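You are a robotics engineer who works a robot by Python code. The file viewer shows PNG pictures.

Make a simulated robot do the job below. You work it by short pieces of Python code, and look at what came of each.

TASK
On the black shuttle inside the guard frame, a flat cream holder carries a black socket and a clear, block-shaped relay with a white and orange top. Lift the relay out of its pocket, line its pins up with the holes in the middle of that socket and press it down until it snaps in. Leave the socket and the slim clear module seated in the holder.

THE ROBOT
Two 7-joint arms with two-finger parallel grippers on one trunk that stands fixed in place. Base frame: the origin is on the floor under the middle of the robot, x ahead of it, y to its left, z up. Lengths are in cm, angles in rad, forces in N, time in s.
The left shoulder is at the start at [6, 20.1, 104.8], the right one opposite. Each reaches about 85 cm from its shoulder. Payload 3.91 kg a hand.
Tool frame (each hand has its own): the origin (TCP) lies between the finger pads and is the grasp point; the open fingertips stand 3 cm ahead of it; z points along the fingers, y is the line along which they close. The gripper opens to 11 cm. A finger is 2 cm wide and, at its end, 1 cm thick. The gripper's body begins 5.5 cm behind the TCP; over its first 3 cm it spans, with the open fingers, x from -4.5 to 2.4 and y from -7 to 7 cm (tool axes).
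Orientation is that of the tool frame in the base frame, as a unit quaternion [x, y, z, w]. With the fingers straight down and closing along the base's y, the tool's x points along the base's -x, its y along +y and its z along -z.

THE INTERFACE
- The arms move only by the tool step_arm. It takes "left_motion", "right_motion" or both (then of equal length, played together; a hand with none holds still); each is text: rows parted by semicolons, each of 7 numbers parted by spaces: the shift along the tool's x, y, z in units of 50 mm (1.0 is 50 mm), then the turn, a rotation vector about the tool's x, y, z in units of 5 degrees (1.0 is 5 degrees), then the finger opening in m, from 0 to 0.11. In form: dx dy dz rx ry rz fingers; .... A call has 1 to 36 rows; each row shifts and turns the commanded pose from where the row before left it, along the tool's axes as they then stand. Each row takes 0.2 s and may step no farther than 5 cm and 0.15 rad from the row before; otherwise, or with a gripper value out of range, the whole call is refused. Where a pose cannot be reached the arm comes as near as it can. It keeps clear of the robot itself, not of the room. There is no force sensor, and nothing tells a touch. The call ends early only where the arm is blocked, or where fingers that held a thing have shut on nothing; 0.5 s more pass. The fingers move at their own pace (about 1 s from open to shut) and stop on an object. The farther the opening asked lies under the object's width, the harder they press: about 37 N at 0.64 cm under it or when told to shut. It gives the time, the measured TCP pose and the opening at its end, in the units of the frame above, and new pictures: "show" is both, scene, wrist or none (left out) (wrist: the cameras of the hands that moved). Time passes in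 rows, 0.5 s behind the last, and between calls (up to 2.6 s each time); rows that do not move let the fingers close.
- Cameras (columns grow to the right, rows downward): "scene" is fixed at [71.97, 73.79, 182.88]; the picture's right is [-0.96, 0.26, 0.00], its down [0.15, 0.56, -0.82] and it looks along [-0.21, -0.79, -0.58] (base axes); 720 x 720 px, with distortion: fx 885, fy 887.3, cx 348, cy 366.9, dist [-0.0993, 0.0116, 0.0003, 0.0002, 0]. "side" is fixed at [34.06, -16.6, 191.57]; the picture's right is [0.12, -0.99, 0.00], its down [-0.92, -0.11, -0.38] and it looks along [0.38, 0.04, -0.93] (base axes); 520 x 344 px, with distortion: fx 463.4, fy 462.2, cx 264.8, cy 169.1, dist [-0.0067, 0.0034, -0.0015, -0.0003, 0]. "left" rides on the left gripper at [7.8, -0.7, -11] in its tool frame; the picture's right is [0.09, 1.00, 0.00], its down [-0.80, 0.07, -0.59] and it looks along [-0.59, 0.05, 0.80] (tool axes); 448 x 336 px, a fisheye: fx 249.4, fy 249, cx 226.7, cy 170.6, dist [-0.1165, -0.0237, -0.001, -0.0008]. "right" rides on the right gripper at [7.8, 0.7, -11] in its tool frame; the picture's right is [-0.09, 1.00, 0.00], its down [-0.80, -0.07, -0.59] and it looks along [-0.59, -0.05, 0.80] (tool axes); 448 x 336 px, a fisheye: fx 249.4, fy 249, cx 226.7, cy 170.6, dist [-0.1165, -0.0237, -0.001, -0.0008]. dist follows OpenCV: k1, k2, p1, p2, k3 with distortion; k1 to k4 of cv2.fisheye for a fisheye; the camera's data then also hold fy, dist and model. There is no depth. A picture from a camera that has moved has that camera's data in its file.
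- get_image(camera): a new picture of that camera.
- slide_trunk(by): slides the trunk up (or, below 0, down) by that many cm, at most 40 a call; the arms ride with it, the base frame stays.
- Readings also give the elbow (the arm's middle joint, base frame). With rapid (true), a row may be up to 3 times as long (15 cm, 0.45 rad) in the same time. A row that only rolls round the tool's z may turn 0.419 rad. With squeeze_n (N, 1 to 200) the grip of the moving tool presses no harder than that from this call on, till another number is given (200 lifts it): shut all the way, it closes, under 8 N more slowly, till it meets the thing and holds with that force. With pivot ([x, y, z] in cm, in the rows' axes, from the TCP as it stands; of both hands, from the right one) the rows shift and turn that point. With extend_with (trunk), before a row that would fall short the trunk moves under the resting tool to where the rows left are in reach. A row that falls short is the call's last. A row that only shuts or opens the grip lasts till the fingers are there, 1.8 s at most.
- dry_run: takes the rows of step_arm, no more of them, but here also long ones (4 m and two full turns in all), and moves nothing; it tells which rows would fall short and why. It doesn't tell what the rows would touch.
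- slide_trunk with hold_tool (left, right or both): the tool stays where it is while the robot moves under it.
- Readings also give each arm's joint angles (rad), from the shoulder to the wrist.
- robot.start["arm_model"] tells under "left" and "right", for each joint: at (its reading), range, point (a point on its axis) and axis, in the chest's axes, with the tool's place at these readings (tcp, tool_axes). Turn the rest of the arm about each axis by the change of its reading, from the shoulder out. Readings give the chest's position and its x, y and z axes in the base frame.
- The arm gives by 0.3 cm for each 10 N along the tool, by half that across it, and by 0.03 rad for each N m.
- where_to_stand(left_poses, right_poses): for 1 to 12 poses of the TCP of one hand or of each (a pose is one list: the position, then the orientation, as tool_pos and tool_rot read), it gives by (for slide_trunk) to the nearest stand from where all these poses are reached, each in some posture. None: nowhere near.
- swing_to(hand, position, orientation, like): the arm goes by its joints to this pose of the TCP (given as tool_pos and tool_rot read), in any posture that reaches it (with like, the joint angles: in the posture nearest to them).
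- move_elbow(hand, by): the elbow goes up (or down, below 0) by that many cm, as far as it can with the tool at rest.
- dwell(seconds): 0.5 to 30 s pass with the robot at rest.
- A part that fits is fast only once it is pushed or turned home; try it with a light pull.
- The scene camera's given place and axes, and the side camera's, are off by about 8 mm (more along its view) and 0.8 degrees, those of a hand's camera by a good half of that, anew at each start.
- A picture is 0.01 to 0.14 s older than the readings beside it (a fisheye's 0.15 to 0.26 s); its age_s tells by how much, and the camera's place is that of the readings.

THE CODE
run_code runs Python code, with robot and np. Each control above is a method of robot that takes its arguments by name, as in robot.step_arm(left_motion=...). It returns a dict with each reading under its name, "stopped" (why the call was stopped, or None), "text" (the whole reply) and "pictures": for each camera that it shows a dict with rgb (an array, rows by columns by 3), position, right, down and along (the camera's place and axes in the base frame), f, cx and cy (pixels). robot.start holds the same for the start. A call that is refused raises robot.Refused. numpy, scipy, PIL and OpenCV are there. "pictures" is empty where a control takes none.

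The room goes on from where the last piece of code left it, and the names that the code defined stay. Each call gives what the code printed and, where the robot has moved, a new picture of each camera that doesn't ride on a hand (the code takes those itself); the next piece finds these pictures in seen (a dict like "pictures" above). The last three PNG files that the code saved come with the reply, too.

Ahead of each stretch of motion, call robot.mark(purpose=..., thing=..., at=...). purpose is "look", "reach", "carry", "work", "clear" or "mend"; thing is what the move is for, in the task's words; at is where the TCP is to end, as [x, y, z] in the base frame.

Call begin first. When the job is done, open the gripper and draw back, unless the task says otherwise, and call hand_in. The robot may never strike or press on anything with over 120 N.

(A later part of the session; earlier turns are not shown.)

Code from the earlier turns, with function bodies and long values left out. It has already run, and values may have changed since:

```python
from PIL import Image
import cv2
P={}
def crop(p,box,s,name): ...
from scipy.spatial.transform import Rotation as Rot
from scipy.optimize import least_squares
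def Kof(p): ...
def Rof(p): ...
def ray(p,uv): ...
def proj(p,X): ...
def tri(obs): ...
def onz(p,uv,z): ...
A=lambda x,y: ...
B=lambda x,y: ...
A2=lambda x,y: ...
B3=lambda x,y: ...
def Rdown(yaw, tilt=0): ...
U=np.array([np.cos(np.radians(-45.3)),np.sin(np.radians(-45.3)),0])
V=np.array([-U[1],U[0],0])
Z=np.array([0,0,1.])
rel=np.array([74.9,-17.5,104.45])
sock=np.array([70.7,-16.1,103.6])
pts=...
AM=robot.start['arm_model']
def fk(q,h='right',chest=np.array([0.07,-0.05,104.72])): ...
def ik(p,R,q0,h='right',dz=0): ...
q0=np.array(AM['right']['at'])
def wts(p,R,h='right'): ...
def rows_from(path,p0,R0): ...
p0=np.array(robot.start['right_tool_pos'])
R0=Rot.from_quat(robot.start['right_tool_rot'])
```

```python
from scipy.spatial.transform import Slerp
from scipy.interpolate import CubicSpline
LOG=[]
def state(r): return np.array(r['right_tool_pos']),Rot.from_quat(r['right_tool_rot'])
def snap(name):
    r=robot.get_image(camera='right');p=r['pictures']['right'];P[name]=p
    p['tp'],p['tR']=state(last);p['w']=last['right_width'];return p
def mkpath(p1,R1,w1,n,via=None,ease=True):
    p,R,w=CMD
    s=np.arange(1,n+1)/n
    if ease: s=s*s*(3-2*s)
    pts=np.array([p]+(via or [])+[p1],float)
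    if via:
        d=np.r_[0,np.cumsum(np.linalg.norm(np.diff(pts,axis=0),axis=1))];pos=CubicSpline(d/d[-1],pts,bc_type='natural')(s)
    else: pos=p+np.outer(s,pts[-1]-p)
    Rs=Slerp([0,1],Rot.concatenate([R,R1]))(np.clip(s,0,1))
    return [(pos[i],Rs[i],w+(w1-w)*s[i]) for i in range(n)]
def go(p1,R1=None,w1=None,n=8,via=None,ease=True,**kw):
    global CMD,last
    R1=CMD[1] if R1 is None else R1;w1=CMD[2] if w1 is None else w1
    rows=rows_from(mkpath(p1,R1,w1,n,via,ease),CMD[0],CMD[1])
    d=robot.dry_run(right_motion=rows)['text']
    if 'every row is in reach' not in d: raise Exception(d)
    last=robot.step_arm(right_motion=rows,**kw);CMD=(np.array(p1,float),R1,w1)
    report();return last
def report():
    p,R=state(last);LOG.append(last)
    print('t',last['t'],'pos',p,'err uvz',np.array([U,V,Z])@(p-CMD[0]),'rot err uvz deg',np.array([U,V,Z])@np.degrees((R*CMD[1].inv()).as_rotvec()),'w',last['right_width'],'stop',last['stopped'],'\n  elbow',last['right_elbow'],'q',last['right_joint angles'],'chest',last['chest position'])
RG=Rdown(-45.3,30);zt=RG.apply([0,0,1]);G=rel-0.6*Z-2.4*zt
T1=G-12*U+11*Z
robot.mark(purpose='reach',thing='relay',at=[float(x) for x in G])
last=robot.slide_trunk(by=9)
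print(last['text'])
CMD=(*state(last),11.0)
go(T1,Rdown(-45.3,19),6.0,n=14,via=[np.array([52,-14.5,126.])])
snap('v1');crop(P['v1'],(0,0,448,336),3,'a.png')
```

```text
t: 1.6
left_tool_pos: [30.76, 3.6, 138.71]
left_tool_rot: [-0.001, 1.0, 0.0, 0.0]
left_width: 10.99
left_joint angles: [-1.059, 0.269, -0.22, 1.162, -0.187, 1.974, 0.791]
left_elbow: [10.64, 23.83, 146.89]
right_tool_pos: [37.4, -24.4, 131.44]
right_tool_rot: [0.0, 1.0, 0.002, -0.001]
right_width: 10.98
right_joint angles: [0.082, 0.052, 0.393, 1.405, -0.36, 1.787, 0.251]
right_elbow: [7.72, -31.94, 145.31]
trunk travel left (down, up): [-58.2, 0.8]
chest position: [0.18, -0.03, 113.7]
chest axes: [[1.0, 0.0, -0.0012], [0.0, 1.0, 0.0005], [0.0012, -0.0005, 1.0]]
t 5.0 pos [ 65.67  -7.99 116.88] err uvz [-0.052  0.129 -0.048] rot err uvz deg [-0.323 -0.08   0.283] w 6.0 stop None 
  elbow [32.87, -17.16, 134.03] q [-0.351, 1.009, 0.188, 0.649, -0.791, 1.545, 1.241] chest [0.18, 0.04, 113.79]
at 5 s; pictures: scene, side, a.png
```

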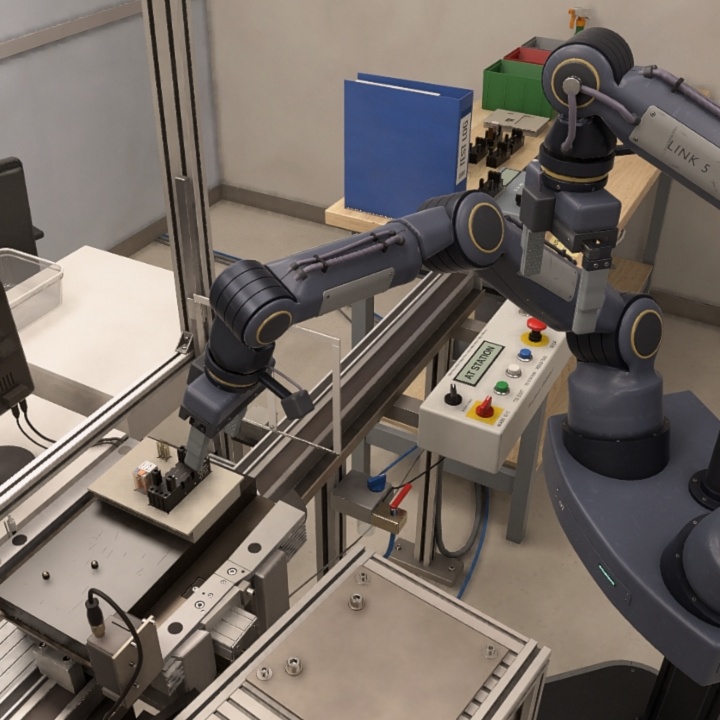

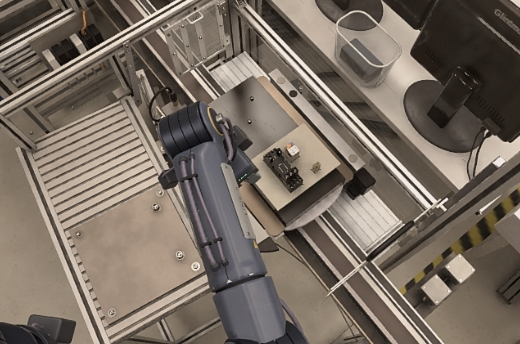

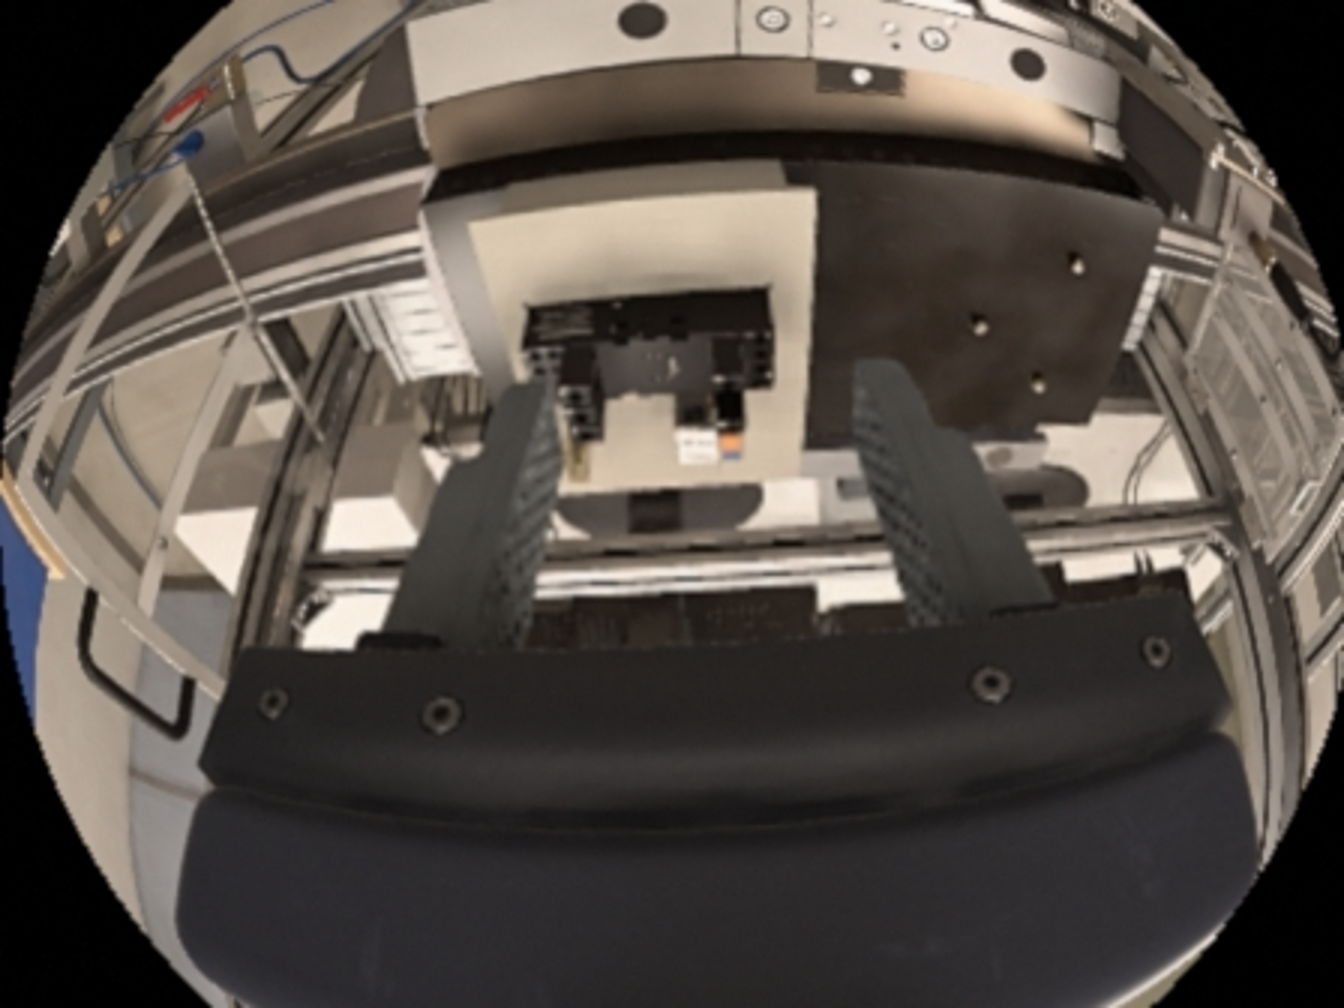

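```python
def snap(name,cam='right',n=6):
    ps=[robot.get_image(camera=cam) for i in range(n)]
    p=dict(ps[-1]['pictures'][cam]);st=np.array([q['pictures'][cam]['rgb'] for q in ps],float)
    p['avg']=st.mean(0);p['rgb']=np.clip(p['avg']+.5,0,255).astype(np.uint8)
    p['tp'],p['tR']=state(last);p['w']=last['right_width'];p['cmd']=CMD;P[name]=p
    print(name,'noise',st.std(0).mean().round(2),p['position'],ps[0]['pictures'][cam]['position']);return p
def zoom(p,box,s,name=None,pts=None,lines=None,gamma=1.0,grid=10):
    a=p['avg'] if 'avg' in p else p['rgb'].astype(float)
    x0,y0,x1,y1=box;a=(np.clip(a[y0:y1,x0:x1],0,255)/255)**gamma*255
    a=np.clip(cv2.resize(a,None,fx=s,fy=s,interpolation=cv2.INTER_CUBIC),0,255).astype(np.uint8).copy()
    T=lambda u:(int(round((u[0]-x0+.5)*s-.5)),int(round((u[1]-y0+.5)*s-.5)))
    if grid:
        for x in range(-(-x0//grid)*grid,x1,grid): t=T((x,y0));cv2.line(a,(t[0],0),(t[0],8),(0,255,255));cv2.putText(a,str(x),(t[0]-12,20),0,.4,(0,255,255))
        for y in range(-(-y0//grid)*grid,y1,grid): t=T((x0,y));cv2.line(a,(0,t[1]),(8,t[1]),(0,255,255));cv2.putText(a,str(y),(10,t[1]+4),0,.4,(0,255,255))
    if pts is not None:
        for u in pts: cv2.circle(a,T(u),3,(255,0,0),1)
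    if lines is not None:
        for L in lines: cv2.polylines(a,[np.array([T(u) for u in L],np.int32)],False,(0,255,0),1,cv2.LINE_AA)
    if name: Image.fromarray(a).save(name)
    return a
snap('v1');snap('s1','scene');snap('d1','side')
H=np.array([[83.022,-19.383,100.913],[70.94,-7.409,101.006],[62.139,-15.99,101.202],[74.118,-28.105,101.187],[75.452,-16.717,104.467],[76.031,-17.334,104.417],[70.683,-16.121,103.601],[72.87,-11.6,101.241],[66.246,-18.194,101.206]])
zoom(P['v1'],(150,55,280,175),10,'a.png',pts=proj(P['v1'],H),gamma=.75)
zoom(P['d1'],(258,135,328,200),16,'b.png',gamma=.75)
zoom(P['s1'],(460,110,560,200),10,'c.png',gamma=.75)
```

```text
v1 noise 3.91 [ 58.44   0.08 124.91] [ 58.44   0.08 124.91]
s1 noise 0.66 [ 71.97  73.79 182.88] [ 71.97  73.79 182.88]
d1 noise 0.66 [ 34.06 -16.6  191.57] [ 34.06 -16.6  191.57]
at 5 s; pictures: a.png, b.png, c.png
```

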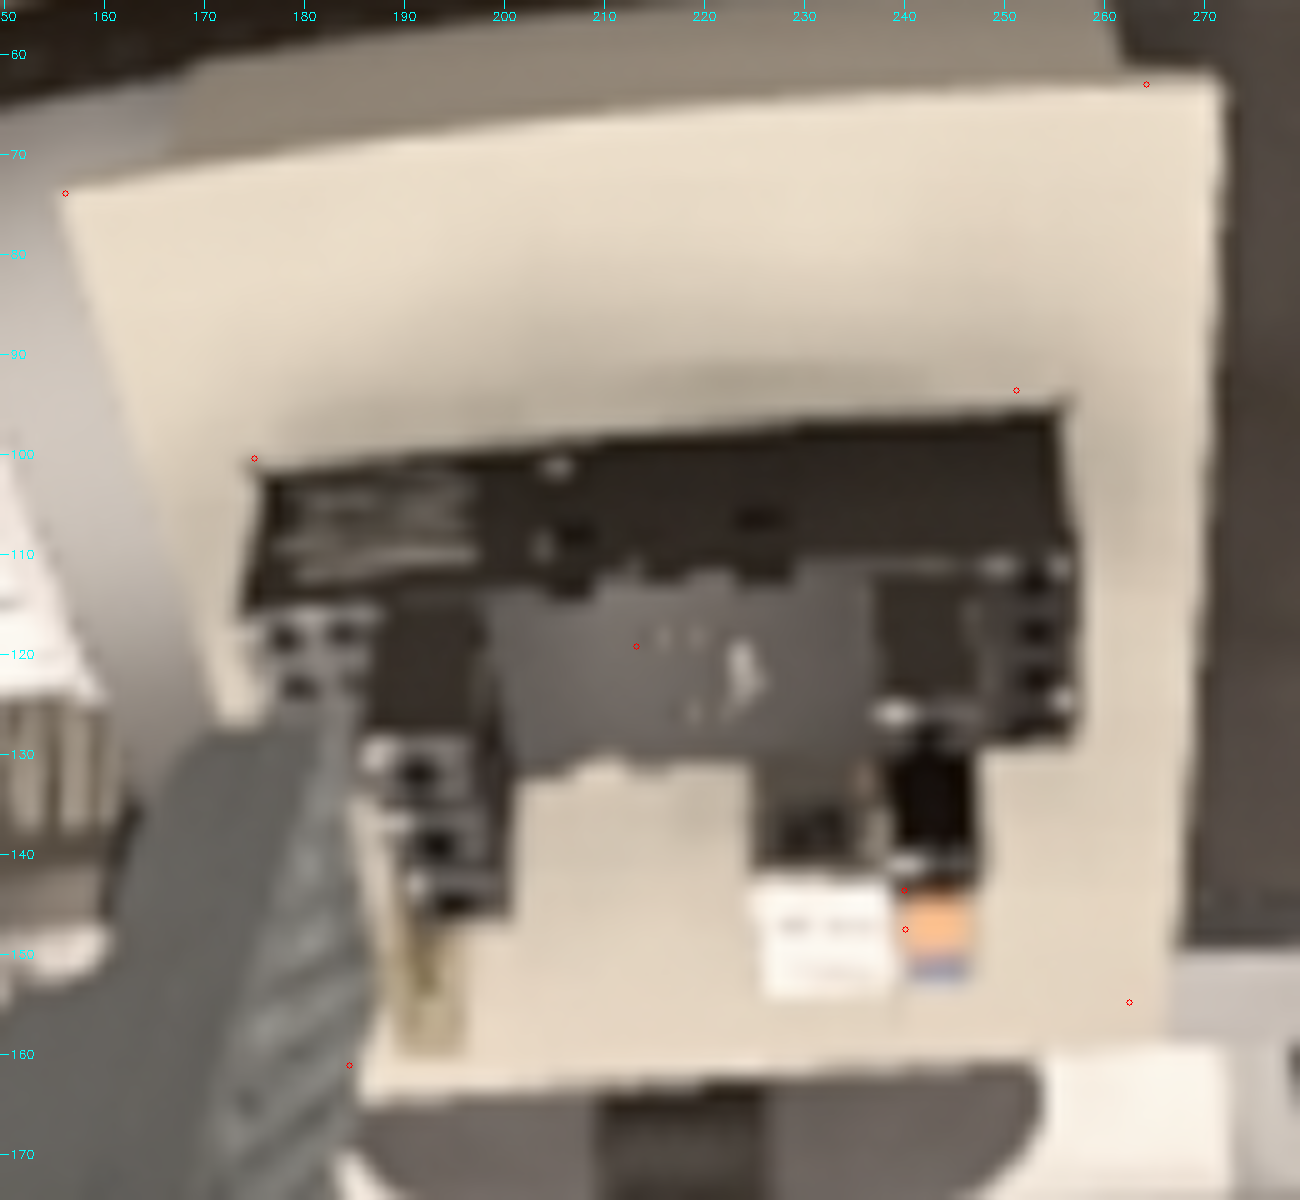

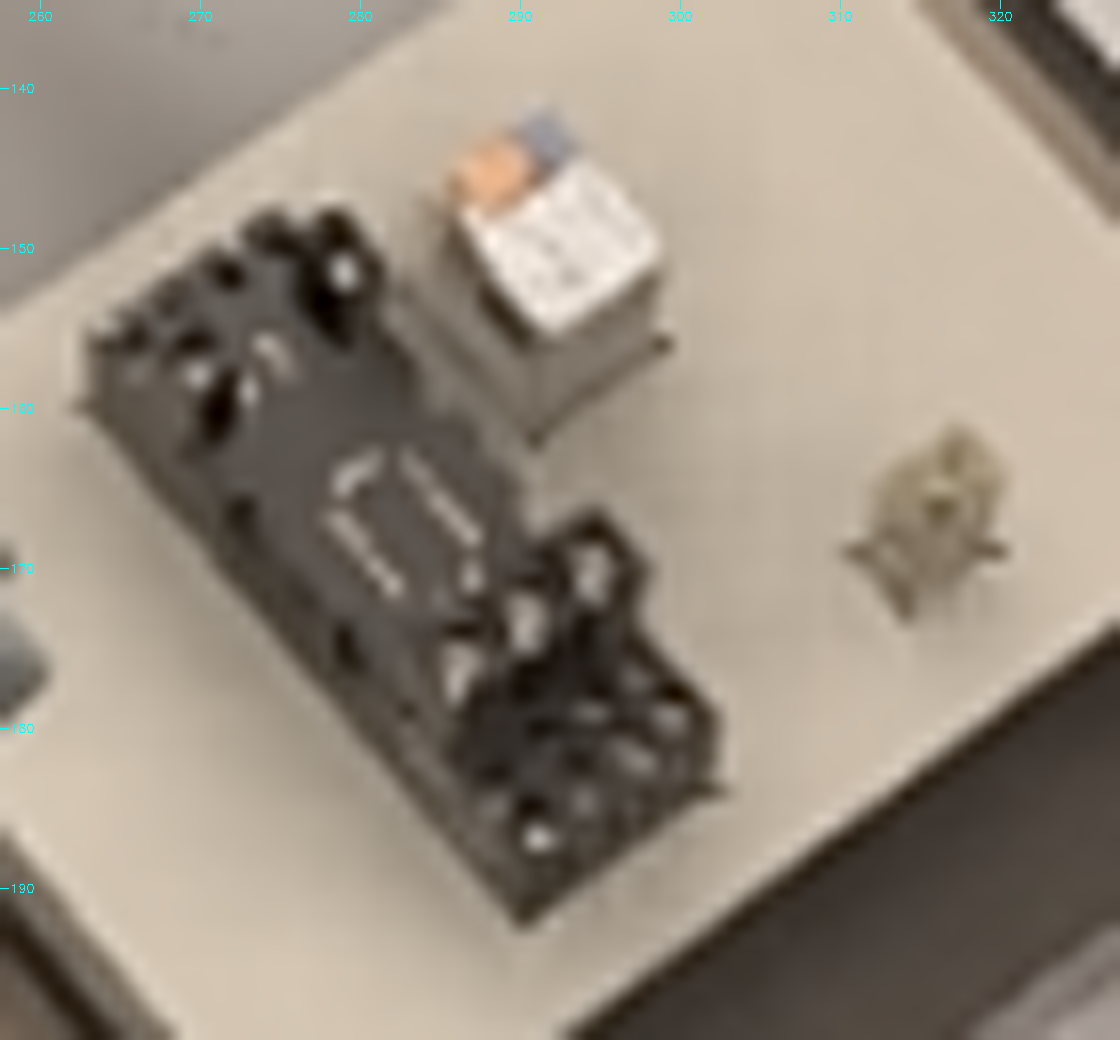

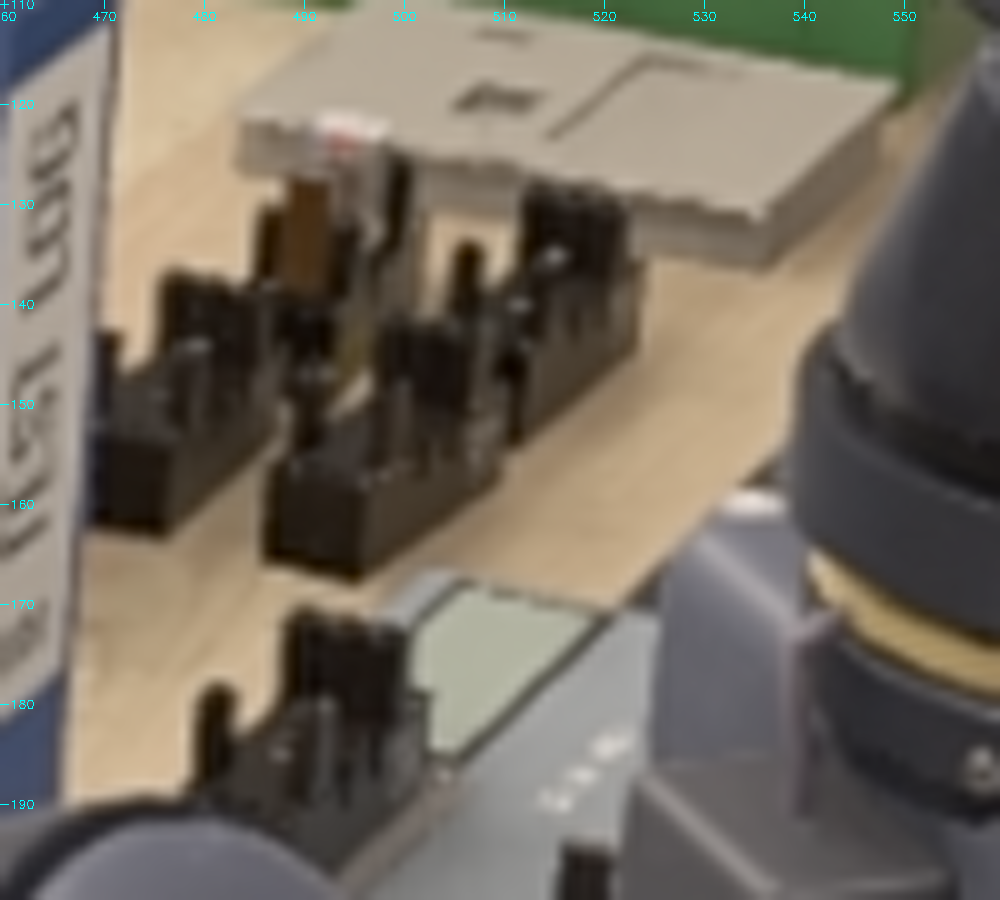

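```python
def zz(box,s): return lambda x,y:(box[0]+(x+.5)/s-.5,box[1]+(y+.5)/s-.5)
C=zz((150,55),10)
OBS=[]
for k,(a,b) in {'h1':(A(47,473),B(617,70)),'h2':(A(650,750),B(68,462)),'h3':(A(983,402),B(388,862)),'h4':(A(405,157),B(953,438)),'orange':(A(368,374),B(484,277)),'blue':(A(340,362),B(513,258)),'white':(A(408,338),B(525,317)),'sockc1':(A(530,620),B(252,408)),'sockc2':(A(790,370),B(503,702)),'ball':((94.3,564),B(130,57)),'dot1':(A2(509,1096),B3(705,626)),'dot2':(A2(350,1256),B3(593,463)),'ball2':(A2(91,1151),B3(670,354))}.items():
    OBS+=[('s1',k,a,.6),('d1',k,b,.5)]
for k,a in {'h2':C(1225,74),'h3':C(60,190),'h4':C(362,1107),'orange':C(938,928),'blue':C(940,970),'white':C(826,936),'sockc1':C(1068,402),'sockc2':C(250,468),'ball':B3(980,325),'dot1':B3(642,20),'dot2':B3(1029,64),'ball2':B3(1077,264)}.items(): OBS.append(('v1',k,a,.6))
def adj(p,d):
    q=dict(p);R=Rof(p);q['position']=np.array(p['position'])+R.T@d[:3];R2=Rot.from_rotvec(np.radians(d[3:])).as_matrix().T@R
    q['right'],q['down'],q['along']=R2;return q
def ba():
    names=sorted({o[1] for o in OBS});X0=np.array([tri([(P[o[0]],o[2]) for o in OBS if o[1]==n])[0] for n in names])
    def f(x):
        cams={v:adj(P[v],x[{'s':0,'d':6,'v':12}[v[0]]:][:6]) for v in {o[0] for o in OBS}};X=x[18:].reshape(-1,3)
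        r=[(proj(cams[v],X[names.index(n)])[0]-u)/s for v,n,u,s in OBS]
        return np.r_[np.ravel(r),x[:6]/[.5,.5,.9,.5,.5,.5],x[6:12]/[.5,.5,.9,.5,.5,.5],x[12:18]/[.27,.27,.4,.27,.27,.27]]
    s=least_squares(f,np.r_[np.zeros(18),X0.ravel()]);print(s.cost,s.x[:18].reshape(3,6))
    return dict(zip(names,s.x[18:].reshape(-1,3))),s.x[:18].reshape(3,6)
X,D=ba()
for k in X: print(k,X[k])
for a,b in (('h3','h2'),('h4','h1'),('sockc2','sockc1'),('h2','h1'),('h3','h4')): d=X[b]-X[a];print(a,b,np.degrees(np.arctan2(d[1],d[0])),np.linalg.norm(d))
def fingers(p):
    L=[]
    for s in (-1,1):
        y=s*p['w']/2
        c=np.array([[1,y,-4],[1,y,3],[-1,y,3],[-1,y,-4]]);c=np.vstack([np.linspace(c[i],c[i+1],10) for i in range(3)])
        L.append(p['tR'].apply(c)+p['tp'])
    return L
zoom(P['v1'],(120,100,360,230),6,'a.png',lines=[proj(P['v1'],l) for l in fingers(P['v1'])],gamma=.7)
```

```text
1446.1475222240276 [[-0.419  2.229  2.305  1.959 -0.447 -3.906]
 [-0.321 -0.094 -3.265  0.511 -0.539  1.55 ]
 [-0.212  0.388 -0.205  0.117  0.805  1.466]]
ball [ 82.302  -5.681 101.209]
ball2 [ 85.641  -1.21  101.685]
blue [ 76.077 -16.297 105.854]
dot1 [ 62.447  -5.207 100.474]
dot2 [ 73.452   4.971 100.152]
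h1 [ 82.87  -18.268 101.764]
h2 [ 70.601  -5.874 103.534]
h3 [ 62.13  -14.54  103.589]
h4 [ 74.33  -27.24  102.391]
orange [ 75.482 -15.688 105.923]
sockc1 [ 72.646 -10.239 103.341]
sockc2 [ 66.176 -16.964 103.16 ]
white [ 74.576 -16.725 105.874]
h3 h2 45.652869833406726 12.11842397579043
h4 h1 46.414107173228025 12.40247449175381
sockc2 sockc1 46.10776375001141 9.33348136600999
h2 h1 -45.28974862137757 17.529440137891328
h3 h4 -46.15028228135559 17.651533814044825
at 5 s; pictures: a.png
```

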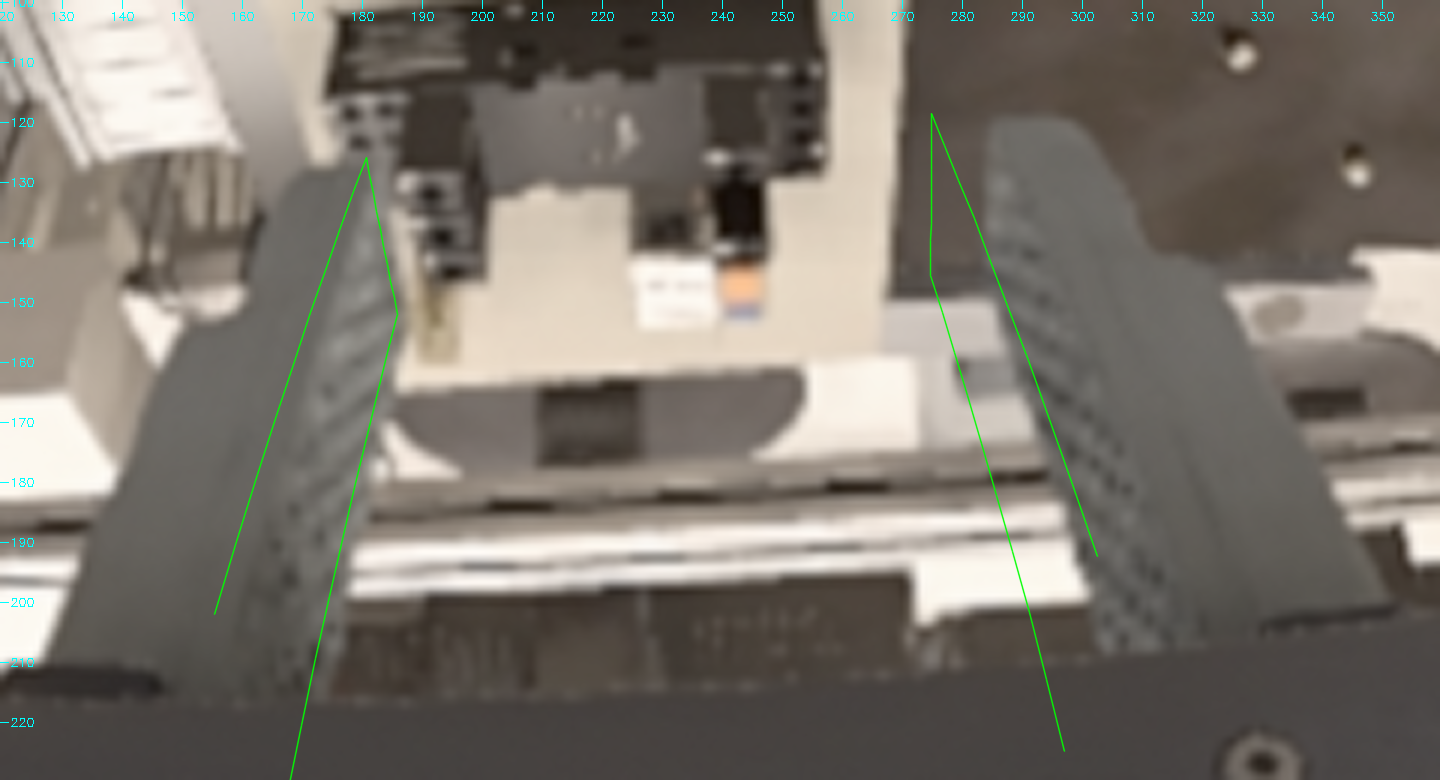

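```python
OBS=[o for o in OBS if not(o[1]=='ball2' and o[0]=='s1')]
OBS+=[('s1','ball3',A2(91,1151),.8),('d1','ball3',B3(756,296),.8),('v1','ball3',B3(1038,383),.8)]
X,D=ba()
for k in X: print(k,X[k])
for a,b in (('h3','h2'),('h4','h1'),('sockc2','sockc1'),('h2','h1'),('h3','h4')): d=X[b]-X[a];print(a,b,np.degrees(np.arctan2(d[1],d[0])),np.linalg.norm(d))
for v,n,u,s in OBS:
    e=proj(adj(P[v],D['sdv'.index(v[0])]),X[n])[0]-u
    if np.abs(e).max()>.8: print(v,n,e)
```

```text
7.130529002924788 [[ 0.024 -0.091  0.401  0.102  0.258  0.37 ]
 [-0.186 -0.123 -0.605  0.173 -0.507 -0.224]
 [-0.001 -0.043  0.114  0.009 -0.025 -0.064]]
ball [ 82.274  -6.242 100.83 ]
ball2 [ 82.323  -0.306 101.07 ]
ball3 [ 88.265  -6.04  100.71 ]
blue [ 75.464 -16.234 106.03 ]
dot1 [62.398 -5.847 98.609]
dot2 [73.848  4.289 98.696]
h1 [ 82.292 -18.155 102.748]
h2 [ 70.488  -6.287 102.732]
h3 [ 61.834 -14.96  102.7  ]
h4 [ 73.584 -26.776 102.929]
orange [ 74.893 -15.646 106.053]
sockc1 [ 72.383 -10.538 102.904]
sockc2 [ 65.82  -17.134 102.753]
white [ 73.978 -16.636 106.023]
h3 h2 45.05909695696752 12.252530960153793
h4 h1 44.715647053538284 12.255168234712196
sockc2 sockc1 45.142387864844004 9.305791132153573
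h2 h1 -45.156475447122766 16.738087989769724
h3 h4 -45.161268481063 16.666201332466315
d1 h2 [-0.817  0.146]
at 5 s; pictures: none, as the robot has not moved
```

```python
YAW=-45.1
U=np.array([np.cos(np.radians(YAW)),np.sin(np.radians(YAW)),0]);V=np.array([-U[1],U[0],0]);M=np.array([U,V,Z])
O=np.array([74.3,-16.3,100.])
W=lambda s:O+np.array(s,float)@M
S=lambda x:(np.array(x,float)-O)@M.T
RG=Rdown(YAW,30);zt=RG.apply([0,0,1]);G=W([0,0,6-.6])-2.4*zt
robot.mark(purpose='reach',thing='relay',at=[float(x) for x in G])
go(G-3.5*U-0.5*V+5.2*Z,Rdown(YAW,28),5.0,n=8)
snap('v2');zoom(P['v2'],(0,0,448,336),3,'a.png',grid=0)
zoom(P['v2'],(140,30,300,170),8,'b.png',gamma=.75,pts=proj(adj(P['v2'],D[2]),np.array(list(X.values()))))
```

```text
t 8.0 pos [ 70.53 -13.16 112.92] err uvz [-0.185  0.046  0.242] rot err uvz deg [ 0.145 -0.133  0.042] w 5.0 stop None 
  elbow [34.24, -17.84, 131.79] q [-0.284, 1.07, 0.106, 0.654, -0.885, 1.36, 1.223] chest [0.19, 0.03, 113.79]
v2 noise 3.41 [ 62.62  -4.43 118.91] [ 62.62  -4.43 118.91]
at 8 s; pictures: scene, side, a.png, b.png
```

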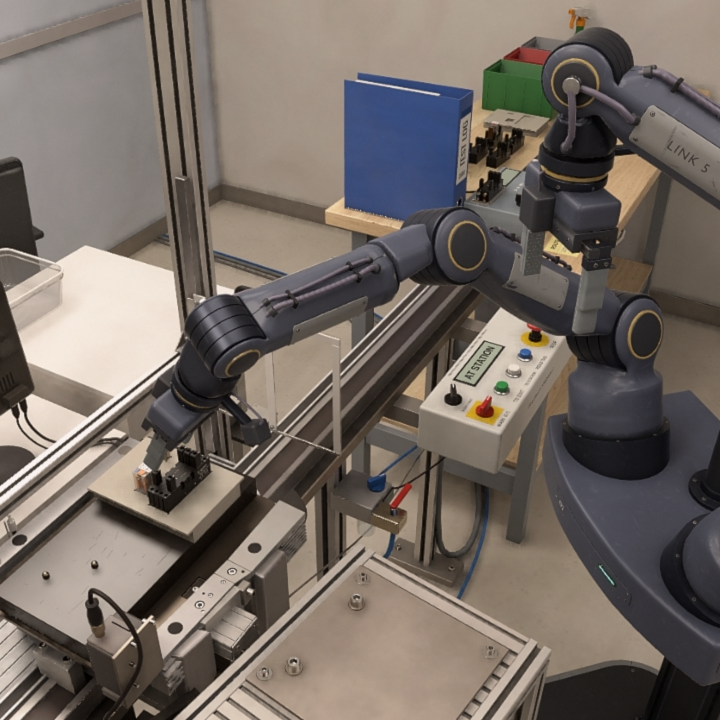

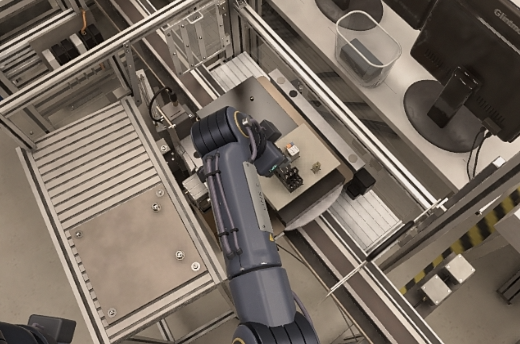

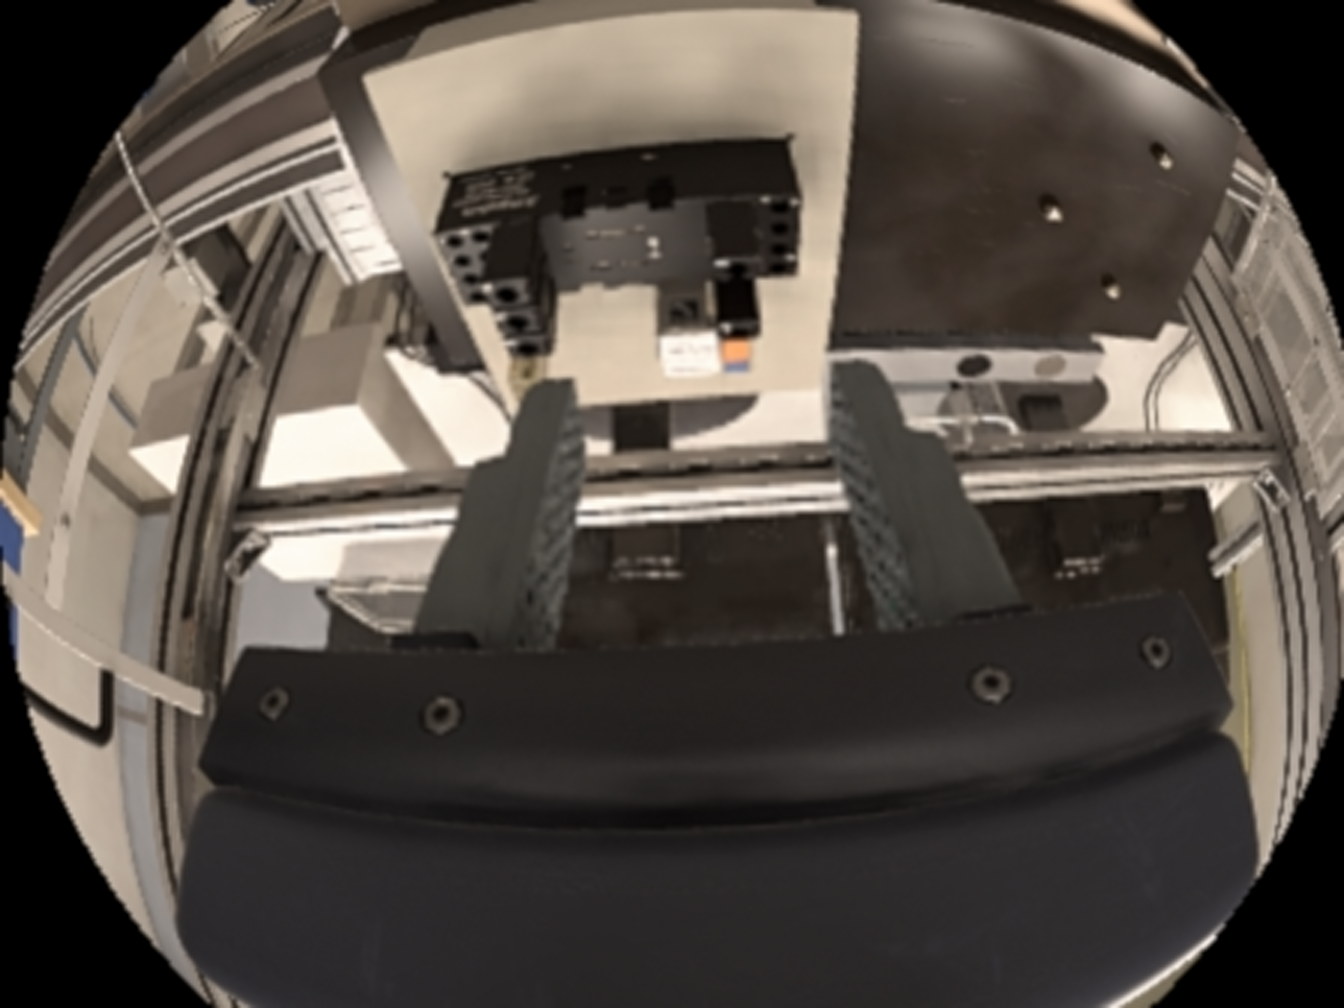

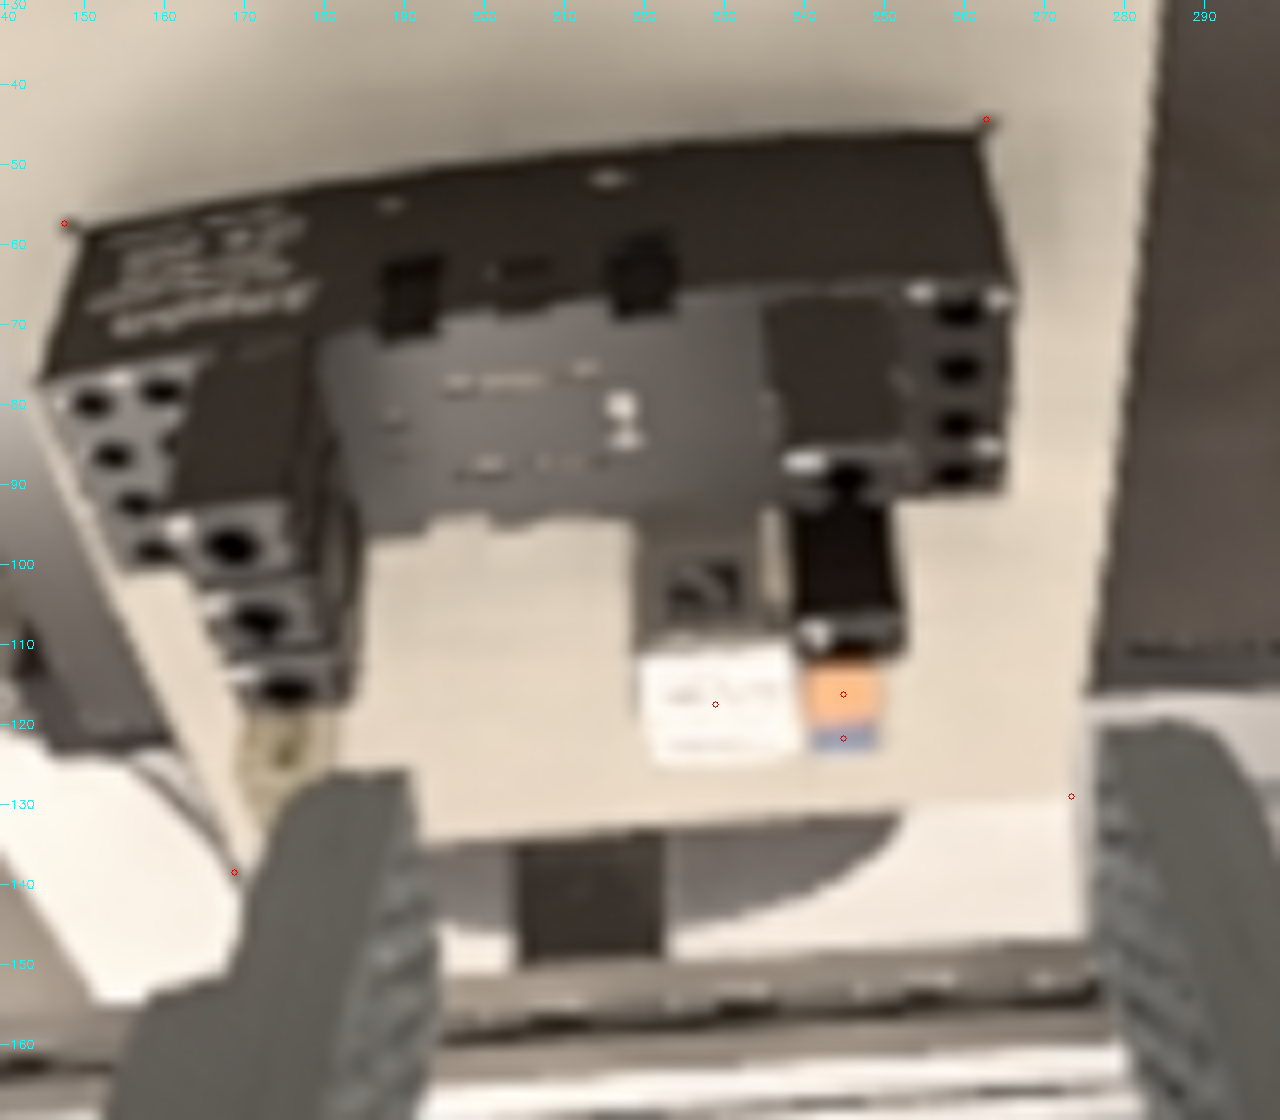

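```python
C2=zz((140,30),8);CS=zz((125,430),11)
for k,a in {'h2':B3(859,12),'h3':B3(361,77),'orange':C2(843,694),'blue':C2(844,738),'white':C2(720,706),'sockc1':C2(988,123),'sockc2':C2(69,225),'ball':B3(1051,208),'ball2':B3(1161,156),'ball3':B3(1111,286),
 'e1':C2(960,311),'e2':C2(960,369),'e3':C2(958,424),'e4':C2(956,474),'f1':C2(92,404),'f2':C2(113,456),'f3':C2(135,505),'f4':C2(155,551),'g1':C2(161,391),'t1':C2(233,546),'t2':C2(260,621),'t3':C2(287,690),'tb':C2(848,478)}.items(): OBS.append(('v2',k,a,.5))
for k,a in {'e1':C(1036,582),'e2':C(1037,631),'e3':C(1037,678),'f1':C(286,639),'f2':C(298,686),'g1':C(343,633),'t1':C(419,773),'t2':C(436,844),'t3':C(455,902)}.items(): OBS.append(('v1',k,a,.4))
for k,a in {'e1':CS(452,714),'e2':CS(398,691),'e3':CS(348,669),'e4':CS(298,649),'t1':CS(768,254),'t2':CS(697,222),'t3':CS(629,196),'tb':CS(495,519)}.items(): OBS.append(('s1',k,a,.4))
X,D=ba()
for k in X: print(k,S(X[k]))
def cam(v): return adj(P[v],D['sdv'.index(v[0])])
def rect(v,z,ur,vr,s=100,gamma=.7,gain=1):
    p=cam(v) if isinstance(v,str) else v
    vv,uu=np.meshgrid(np.arange(vr[0],vr[1],1/s),np.arange(ur[0],ur[1],1/s))
    uv=proj(p,W(np.c_[uu.ravel(),vv.ravel(),np.full(uu.size,z)])).reshape(*uu.shape,2).astype(np.float32)
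    a=cv2.remap(p['avg'].astype(np.float32),uv[...,0],uv[...,1],cv2.INTER_CUBIC)
    a=(np.clip(a*gain/255,0,1)**gamma*255).astype(np.uint8).copy()
    for x in range(int(np.ceil(vr[0])),int(vr[1])+1): t=int((x-vr[0])*s);cv2.line(a,(t,0),(t,12),(0,255,255));cv2.putText(a,str(x),(t-8,25),0,.45,(0,255,255))
    for x in range(int(np.ceil(ur[0])),int(ur[1])+1): t=int((x-ur[0])*s);cv2.line(a,(0,t),(12,t),(0,255,255));cv2.putText(a,str(x),(14,t+4),0,.45,(0,255,255))
    return a
zd=np.mean([S(X[k])[2] for k in ('e1','e2','e3','e4')]);print(zd)
ims=[rect(v,zd,(-6.5,-1.5),(-5,2),gain=1.6) for v in ('v1','v2','s1','d1')]
Image.fromarray(np.vstack([np.hstack(ims[:2]),np.hstack(ims[2:])])).save('a.png')
zr=S(X['white'])[2]
ims=[rect(v,zr,(-2.5,2.5),(-3,3),gamma=1.3) for v in ('v1','v2','s1','d1')]
Image.fromarray(np.vstack([np.hstack(ims[:2]),np.hstack(ims[2:])])).save('b.png')
```

```text
12.282272273524924 [[-0.05  -0.134 -0.218  0.164  0.241  0.292]
 [-0.103 -0.162 -1.128  0.243 -0.485 -0.267]
 [-0.017  0.078  0.028 -0.135  0.133 -0.048]]
ball [-1.274 12.877  0.8  ]
ball2 [-5.393 17.231  0.903]
ball3 [ 2.772 17.33   0.76 ]
blue [1.021 0.93  6.052]
dot1 [-15.674  -1.019  -1.391]
dot2 [-14.786  14.347  -1.307]
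e1 [-4.74   2.154  5.41 ]
e2 [-3.961  2.166  5.393]
e3 [-3.208  2.162  5.387]
e4 [-2.441  2.158  5.358]
f1 [-4.588 -6.037  5.178]
f2 [-3.642 -6.128  4.98 ]
f3 [-215.192   89.66   221.15 ]
f4 [ 1415.764  -611.806 -1363.344]
g1 [-4.119 -5.53   4.655]
h1 [7.228 4.445 2.754]
h2 [-9.609  4.473  2.78 ]
h3 [-9.573 -7.91   2.747]
h4 [ 7.197 -7.882  2.967]
orange [0.201 0.934 6.067]
sockc1 [-5.244  2.784  2.914]
sockc2 [-5.198 -6.591  2.762]
t1 [-4.641 -4.316  7.51 ]
t2 [-3.57  -4.336  7.519]
t3 [-2.56  -4.32   7.518]
tb [-4.698  0.932  7.49 ]
white [ 0.243 -0.395  6.069]
5.387129538704897
at 8 s; pictures: a.png, b.png
```

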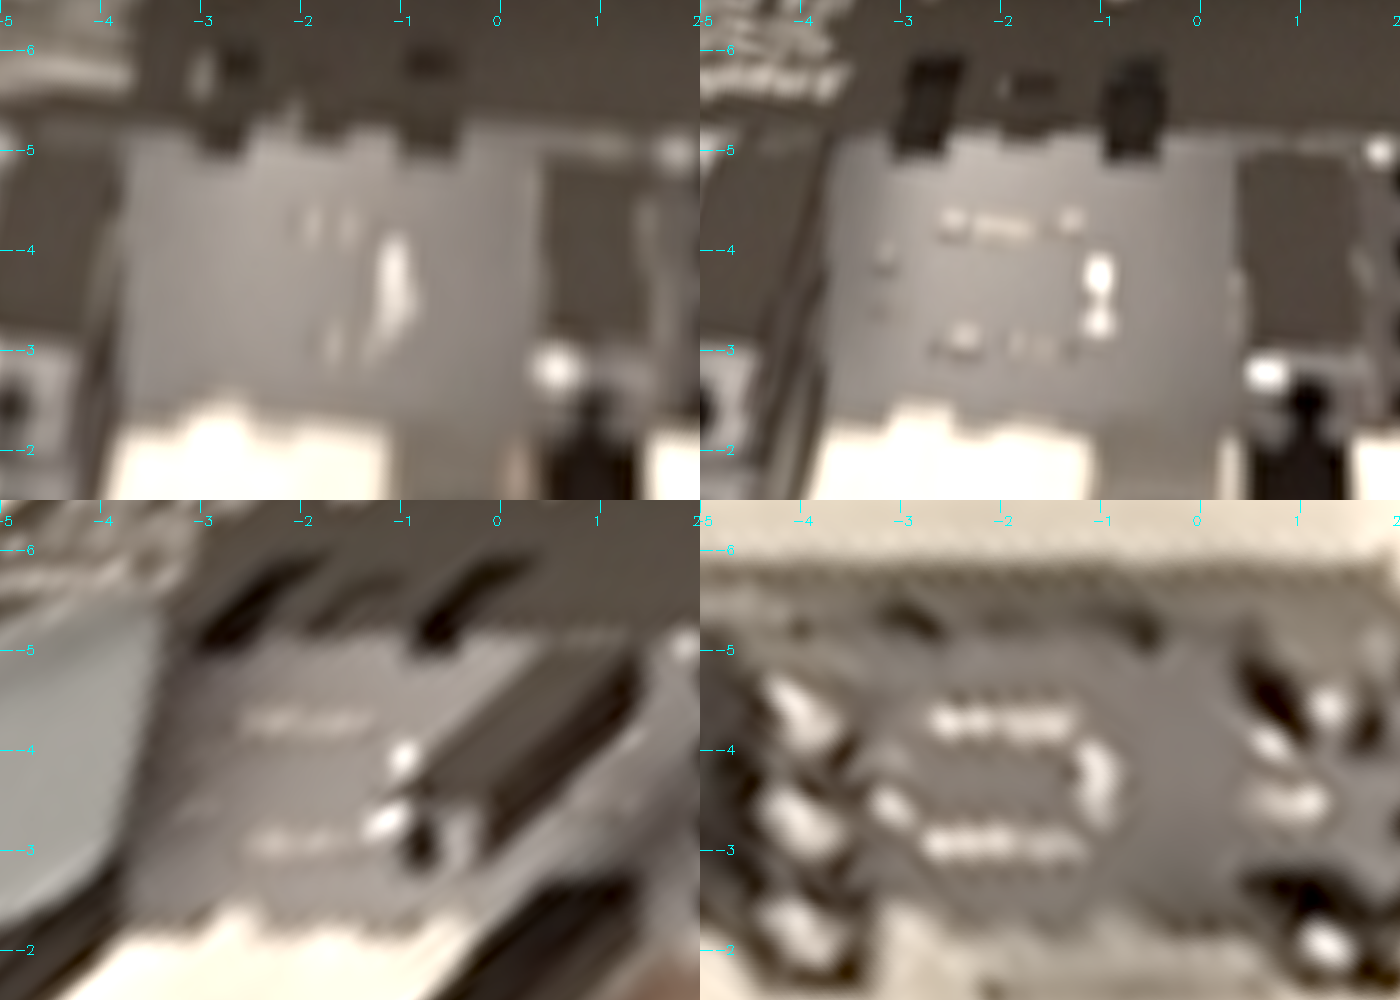

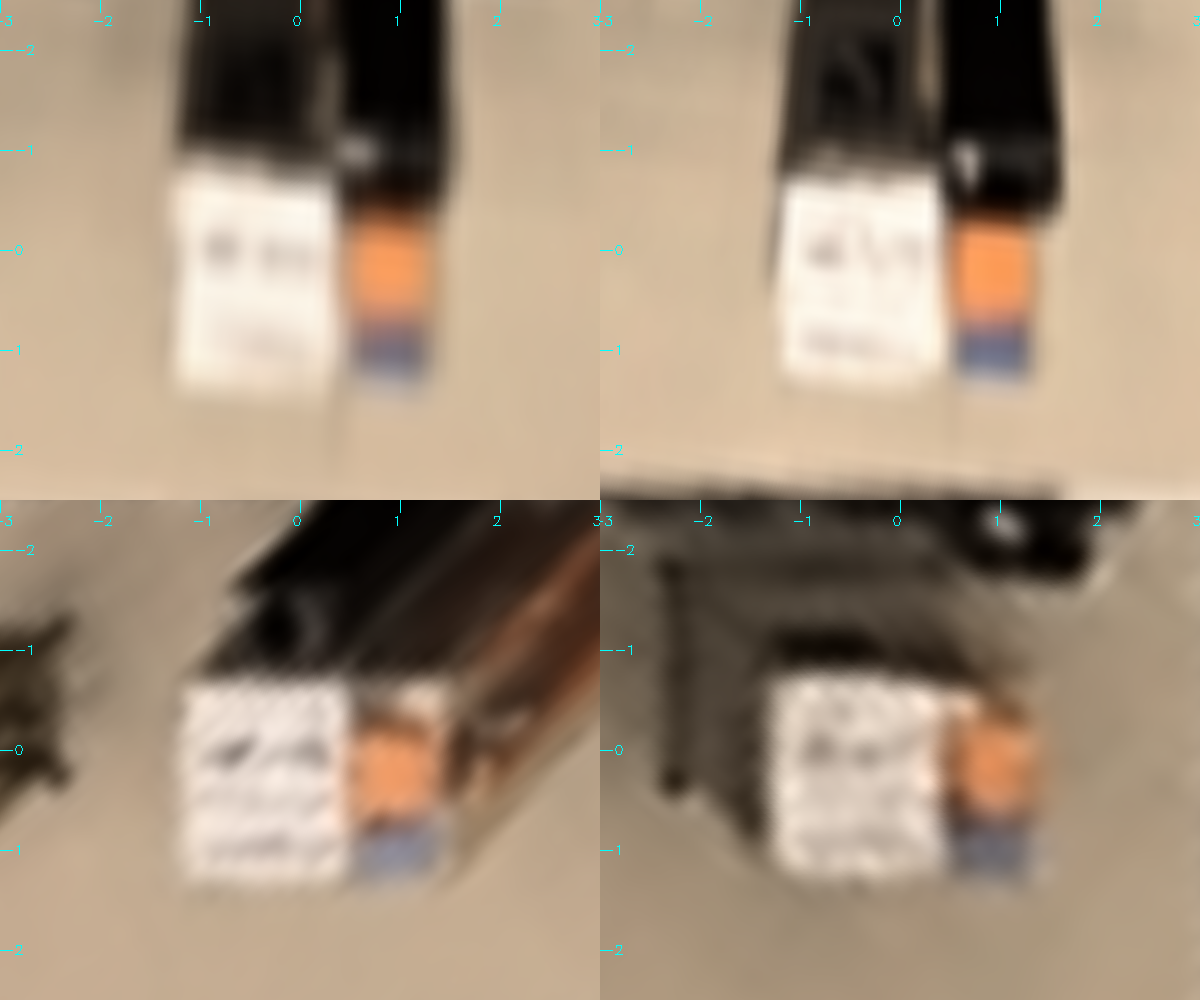

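```python
G=W([0.6,0.11,5.3])-3*zt
robot.mark(purpose='reach',thing='relay',at=[float(x) for x in G])
off=np.array([-0.1,0.05,0.1])@M
go(W([-1.5,0.11,9.9])-off,RG,4.4,n=6,via=[W([-2.7,-0.1,11.5])])
snap('v3');zoom(P['v3'],(0,0,448,336),3,'a.png',grid=0)
zoom(P['v3'],(110,0,300,150),7,'b.png',gamma=.75,pts=proj(cam('v3'),np.array([X[k] for k in X if k[0] not in 'fg'])))
```

```text
t 9.6 pos [ 73.25 -15.21 110.1 ] err uvz [-0.113 -0.034  0.3  ] rot err uvz deg [-0.067 -0.298 -0.13 ] w 4.42 stop None 
  elbow [36.14, -17.55, 129.24] q [-0.246, 1.162, 0.084, 0.552, -0.899, 1.311, 1.18] chest [0.21, 0.03, 113.79]
v3 noise 2.17 [ 65.17  -6.07 115.58] [ 65.17  -6.07 115.58]
at 10 s; pictures: scene, side, a.png, b.png
```

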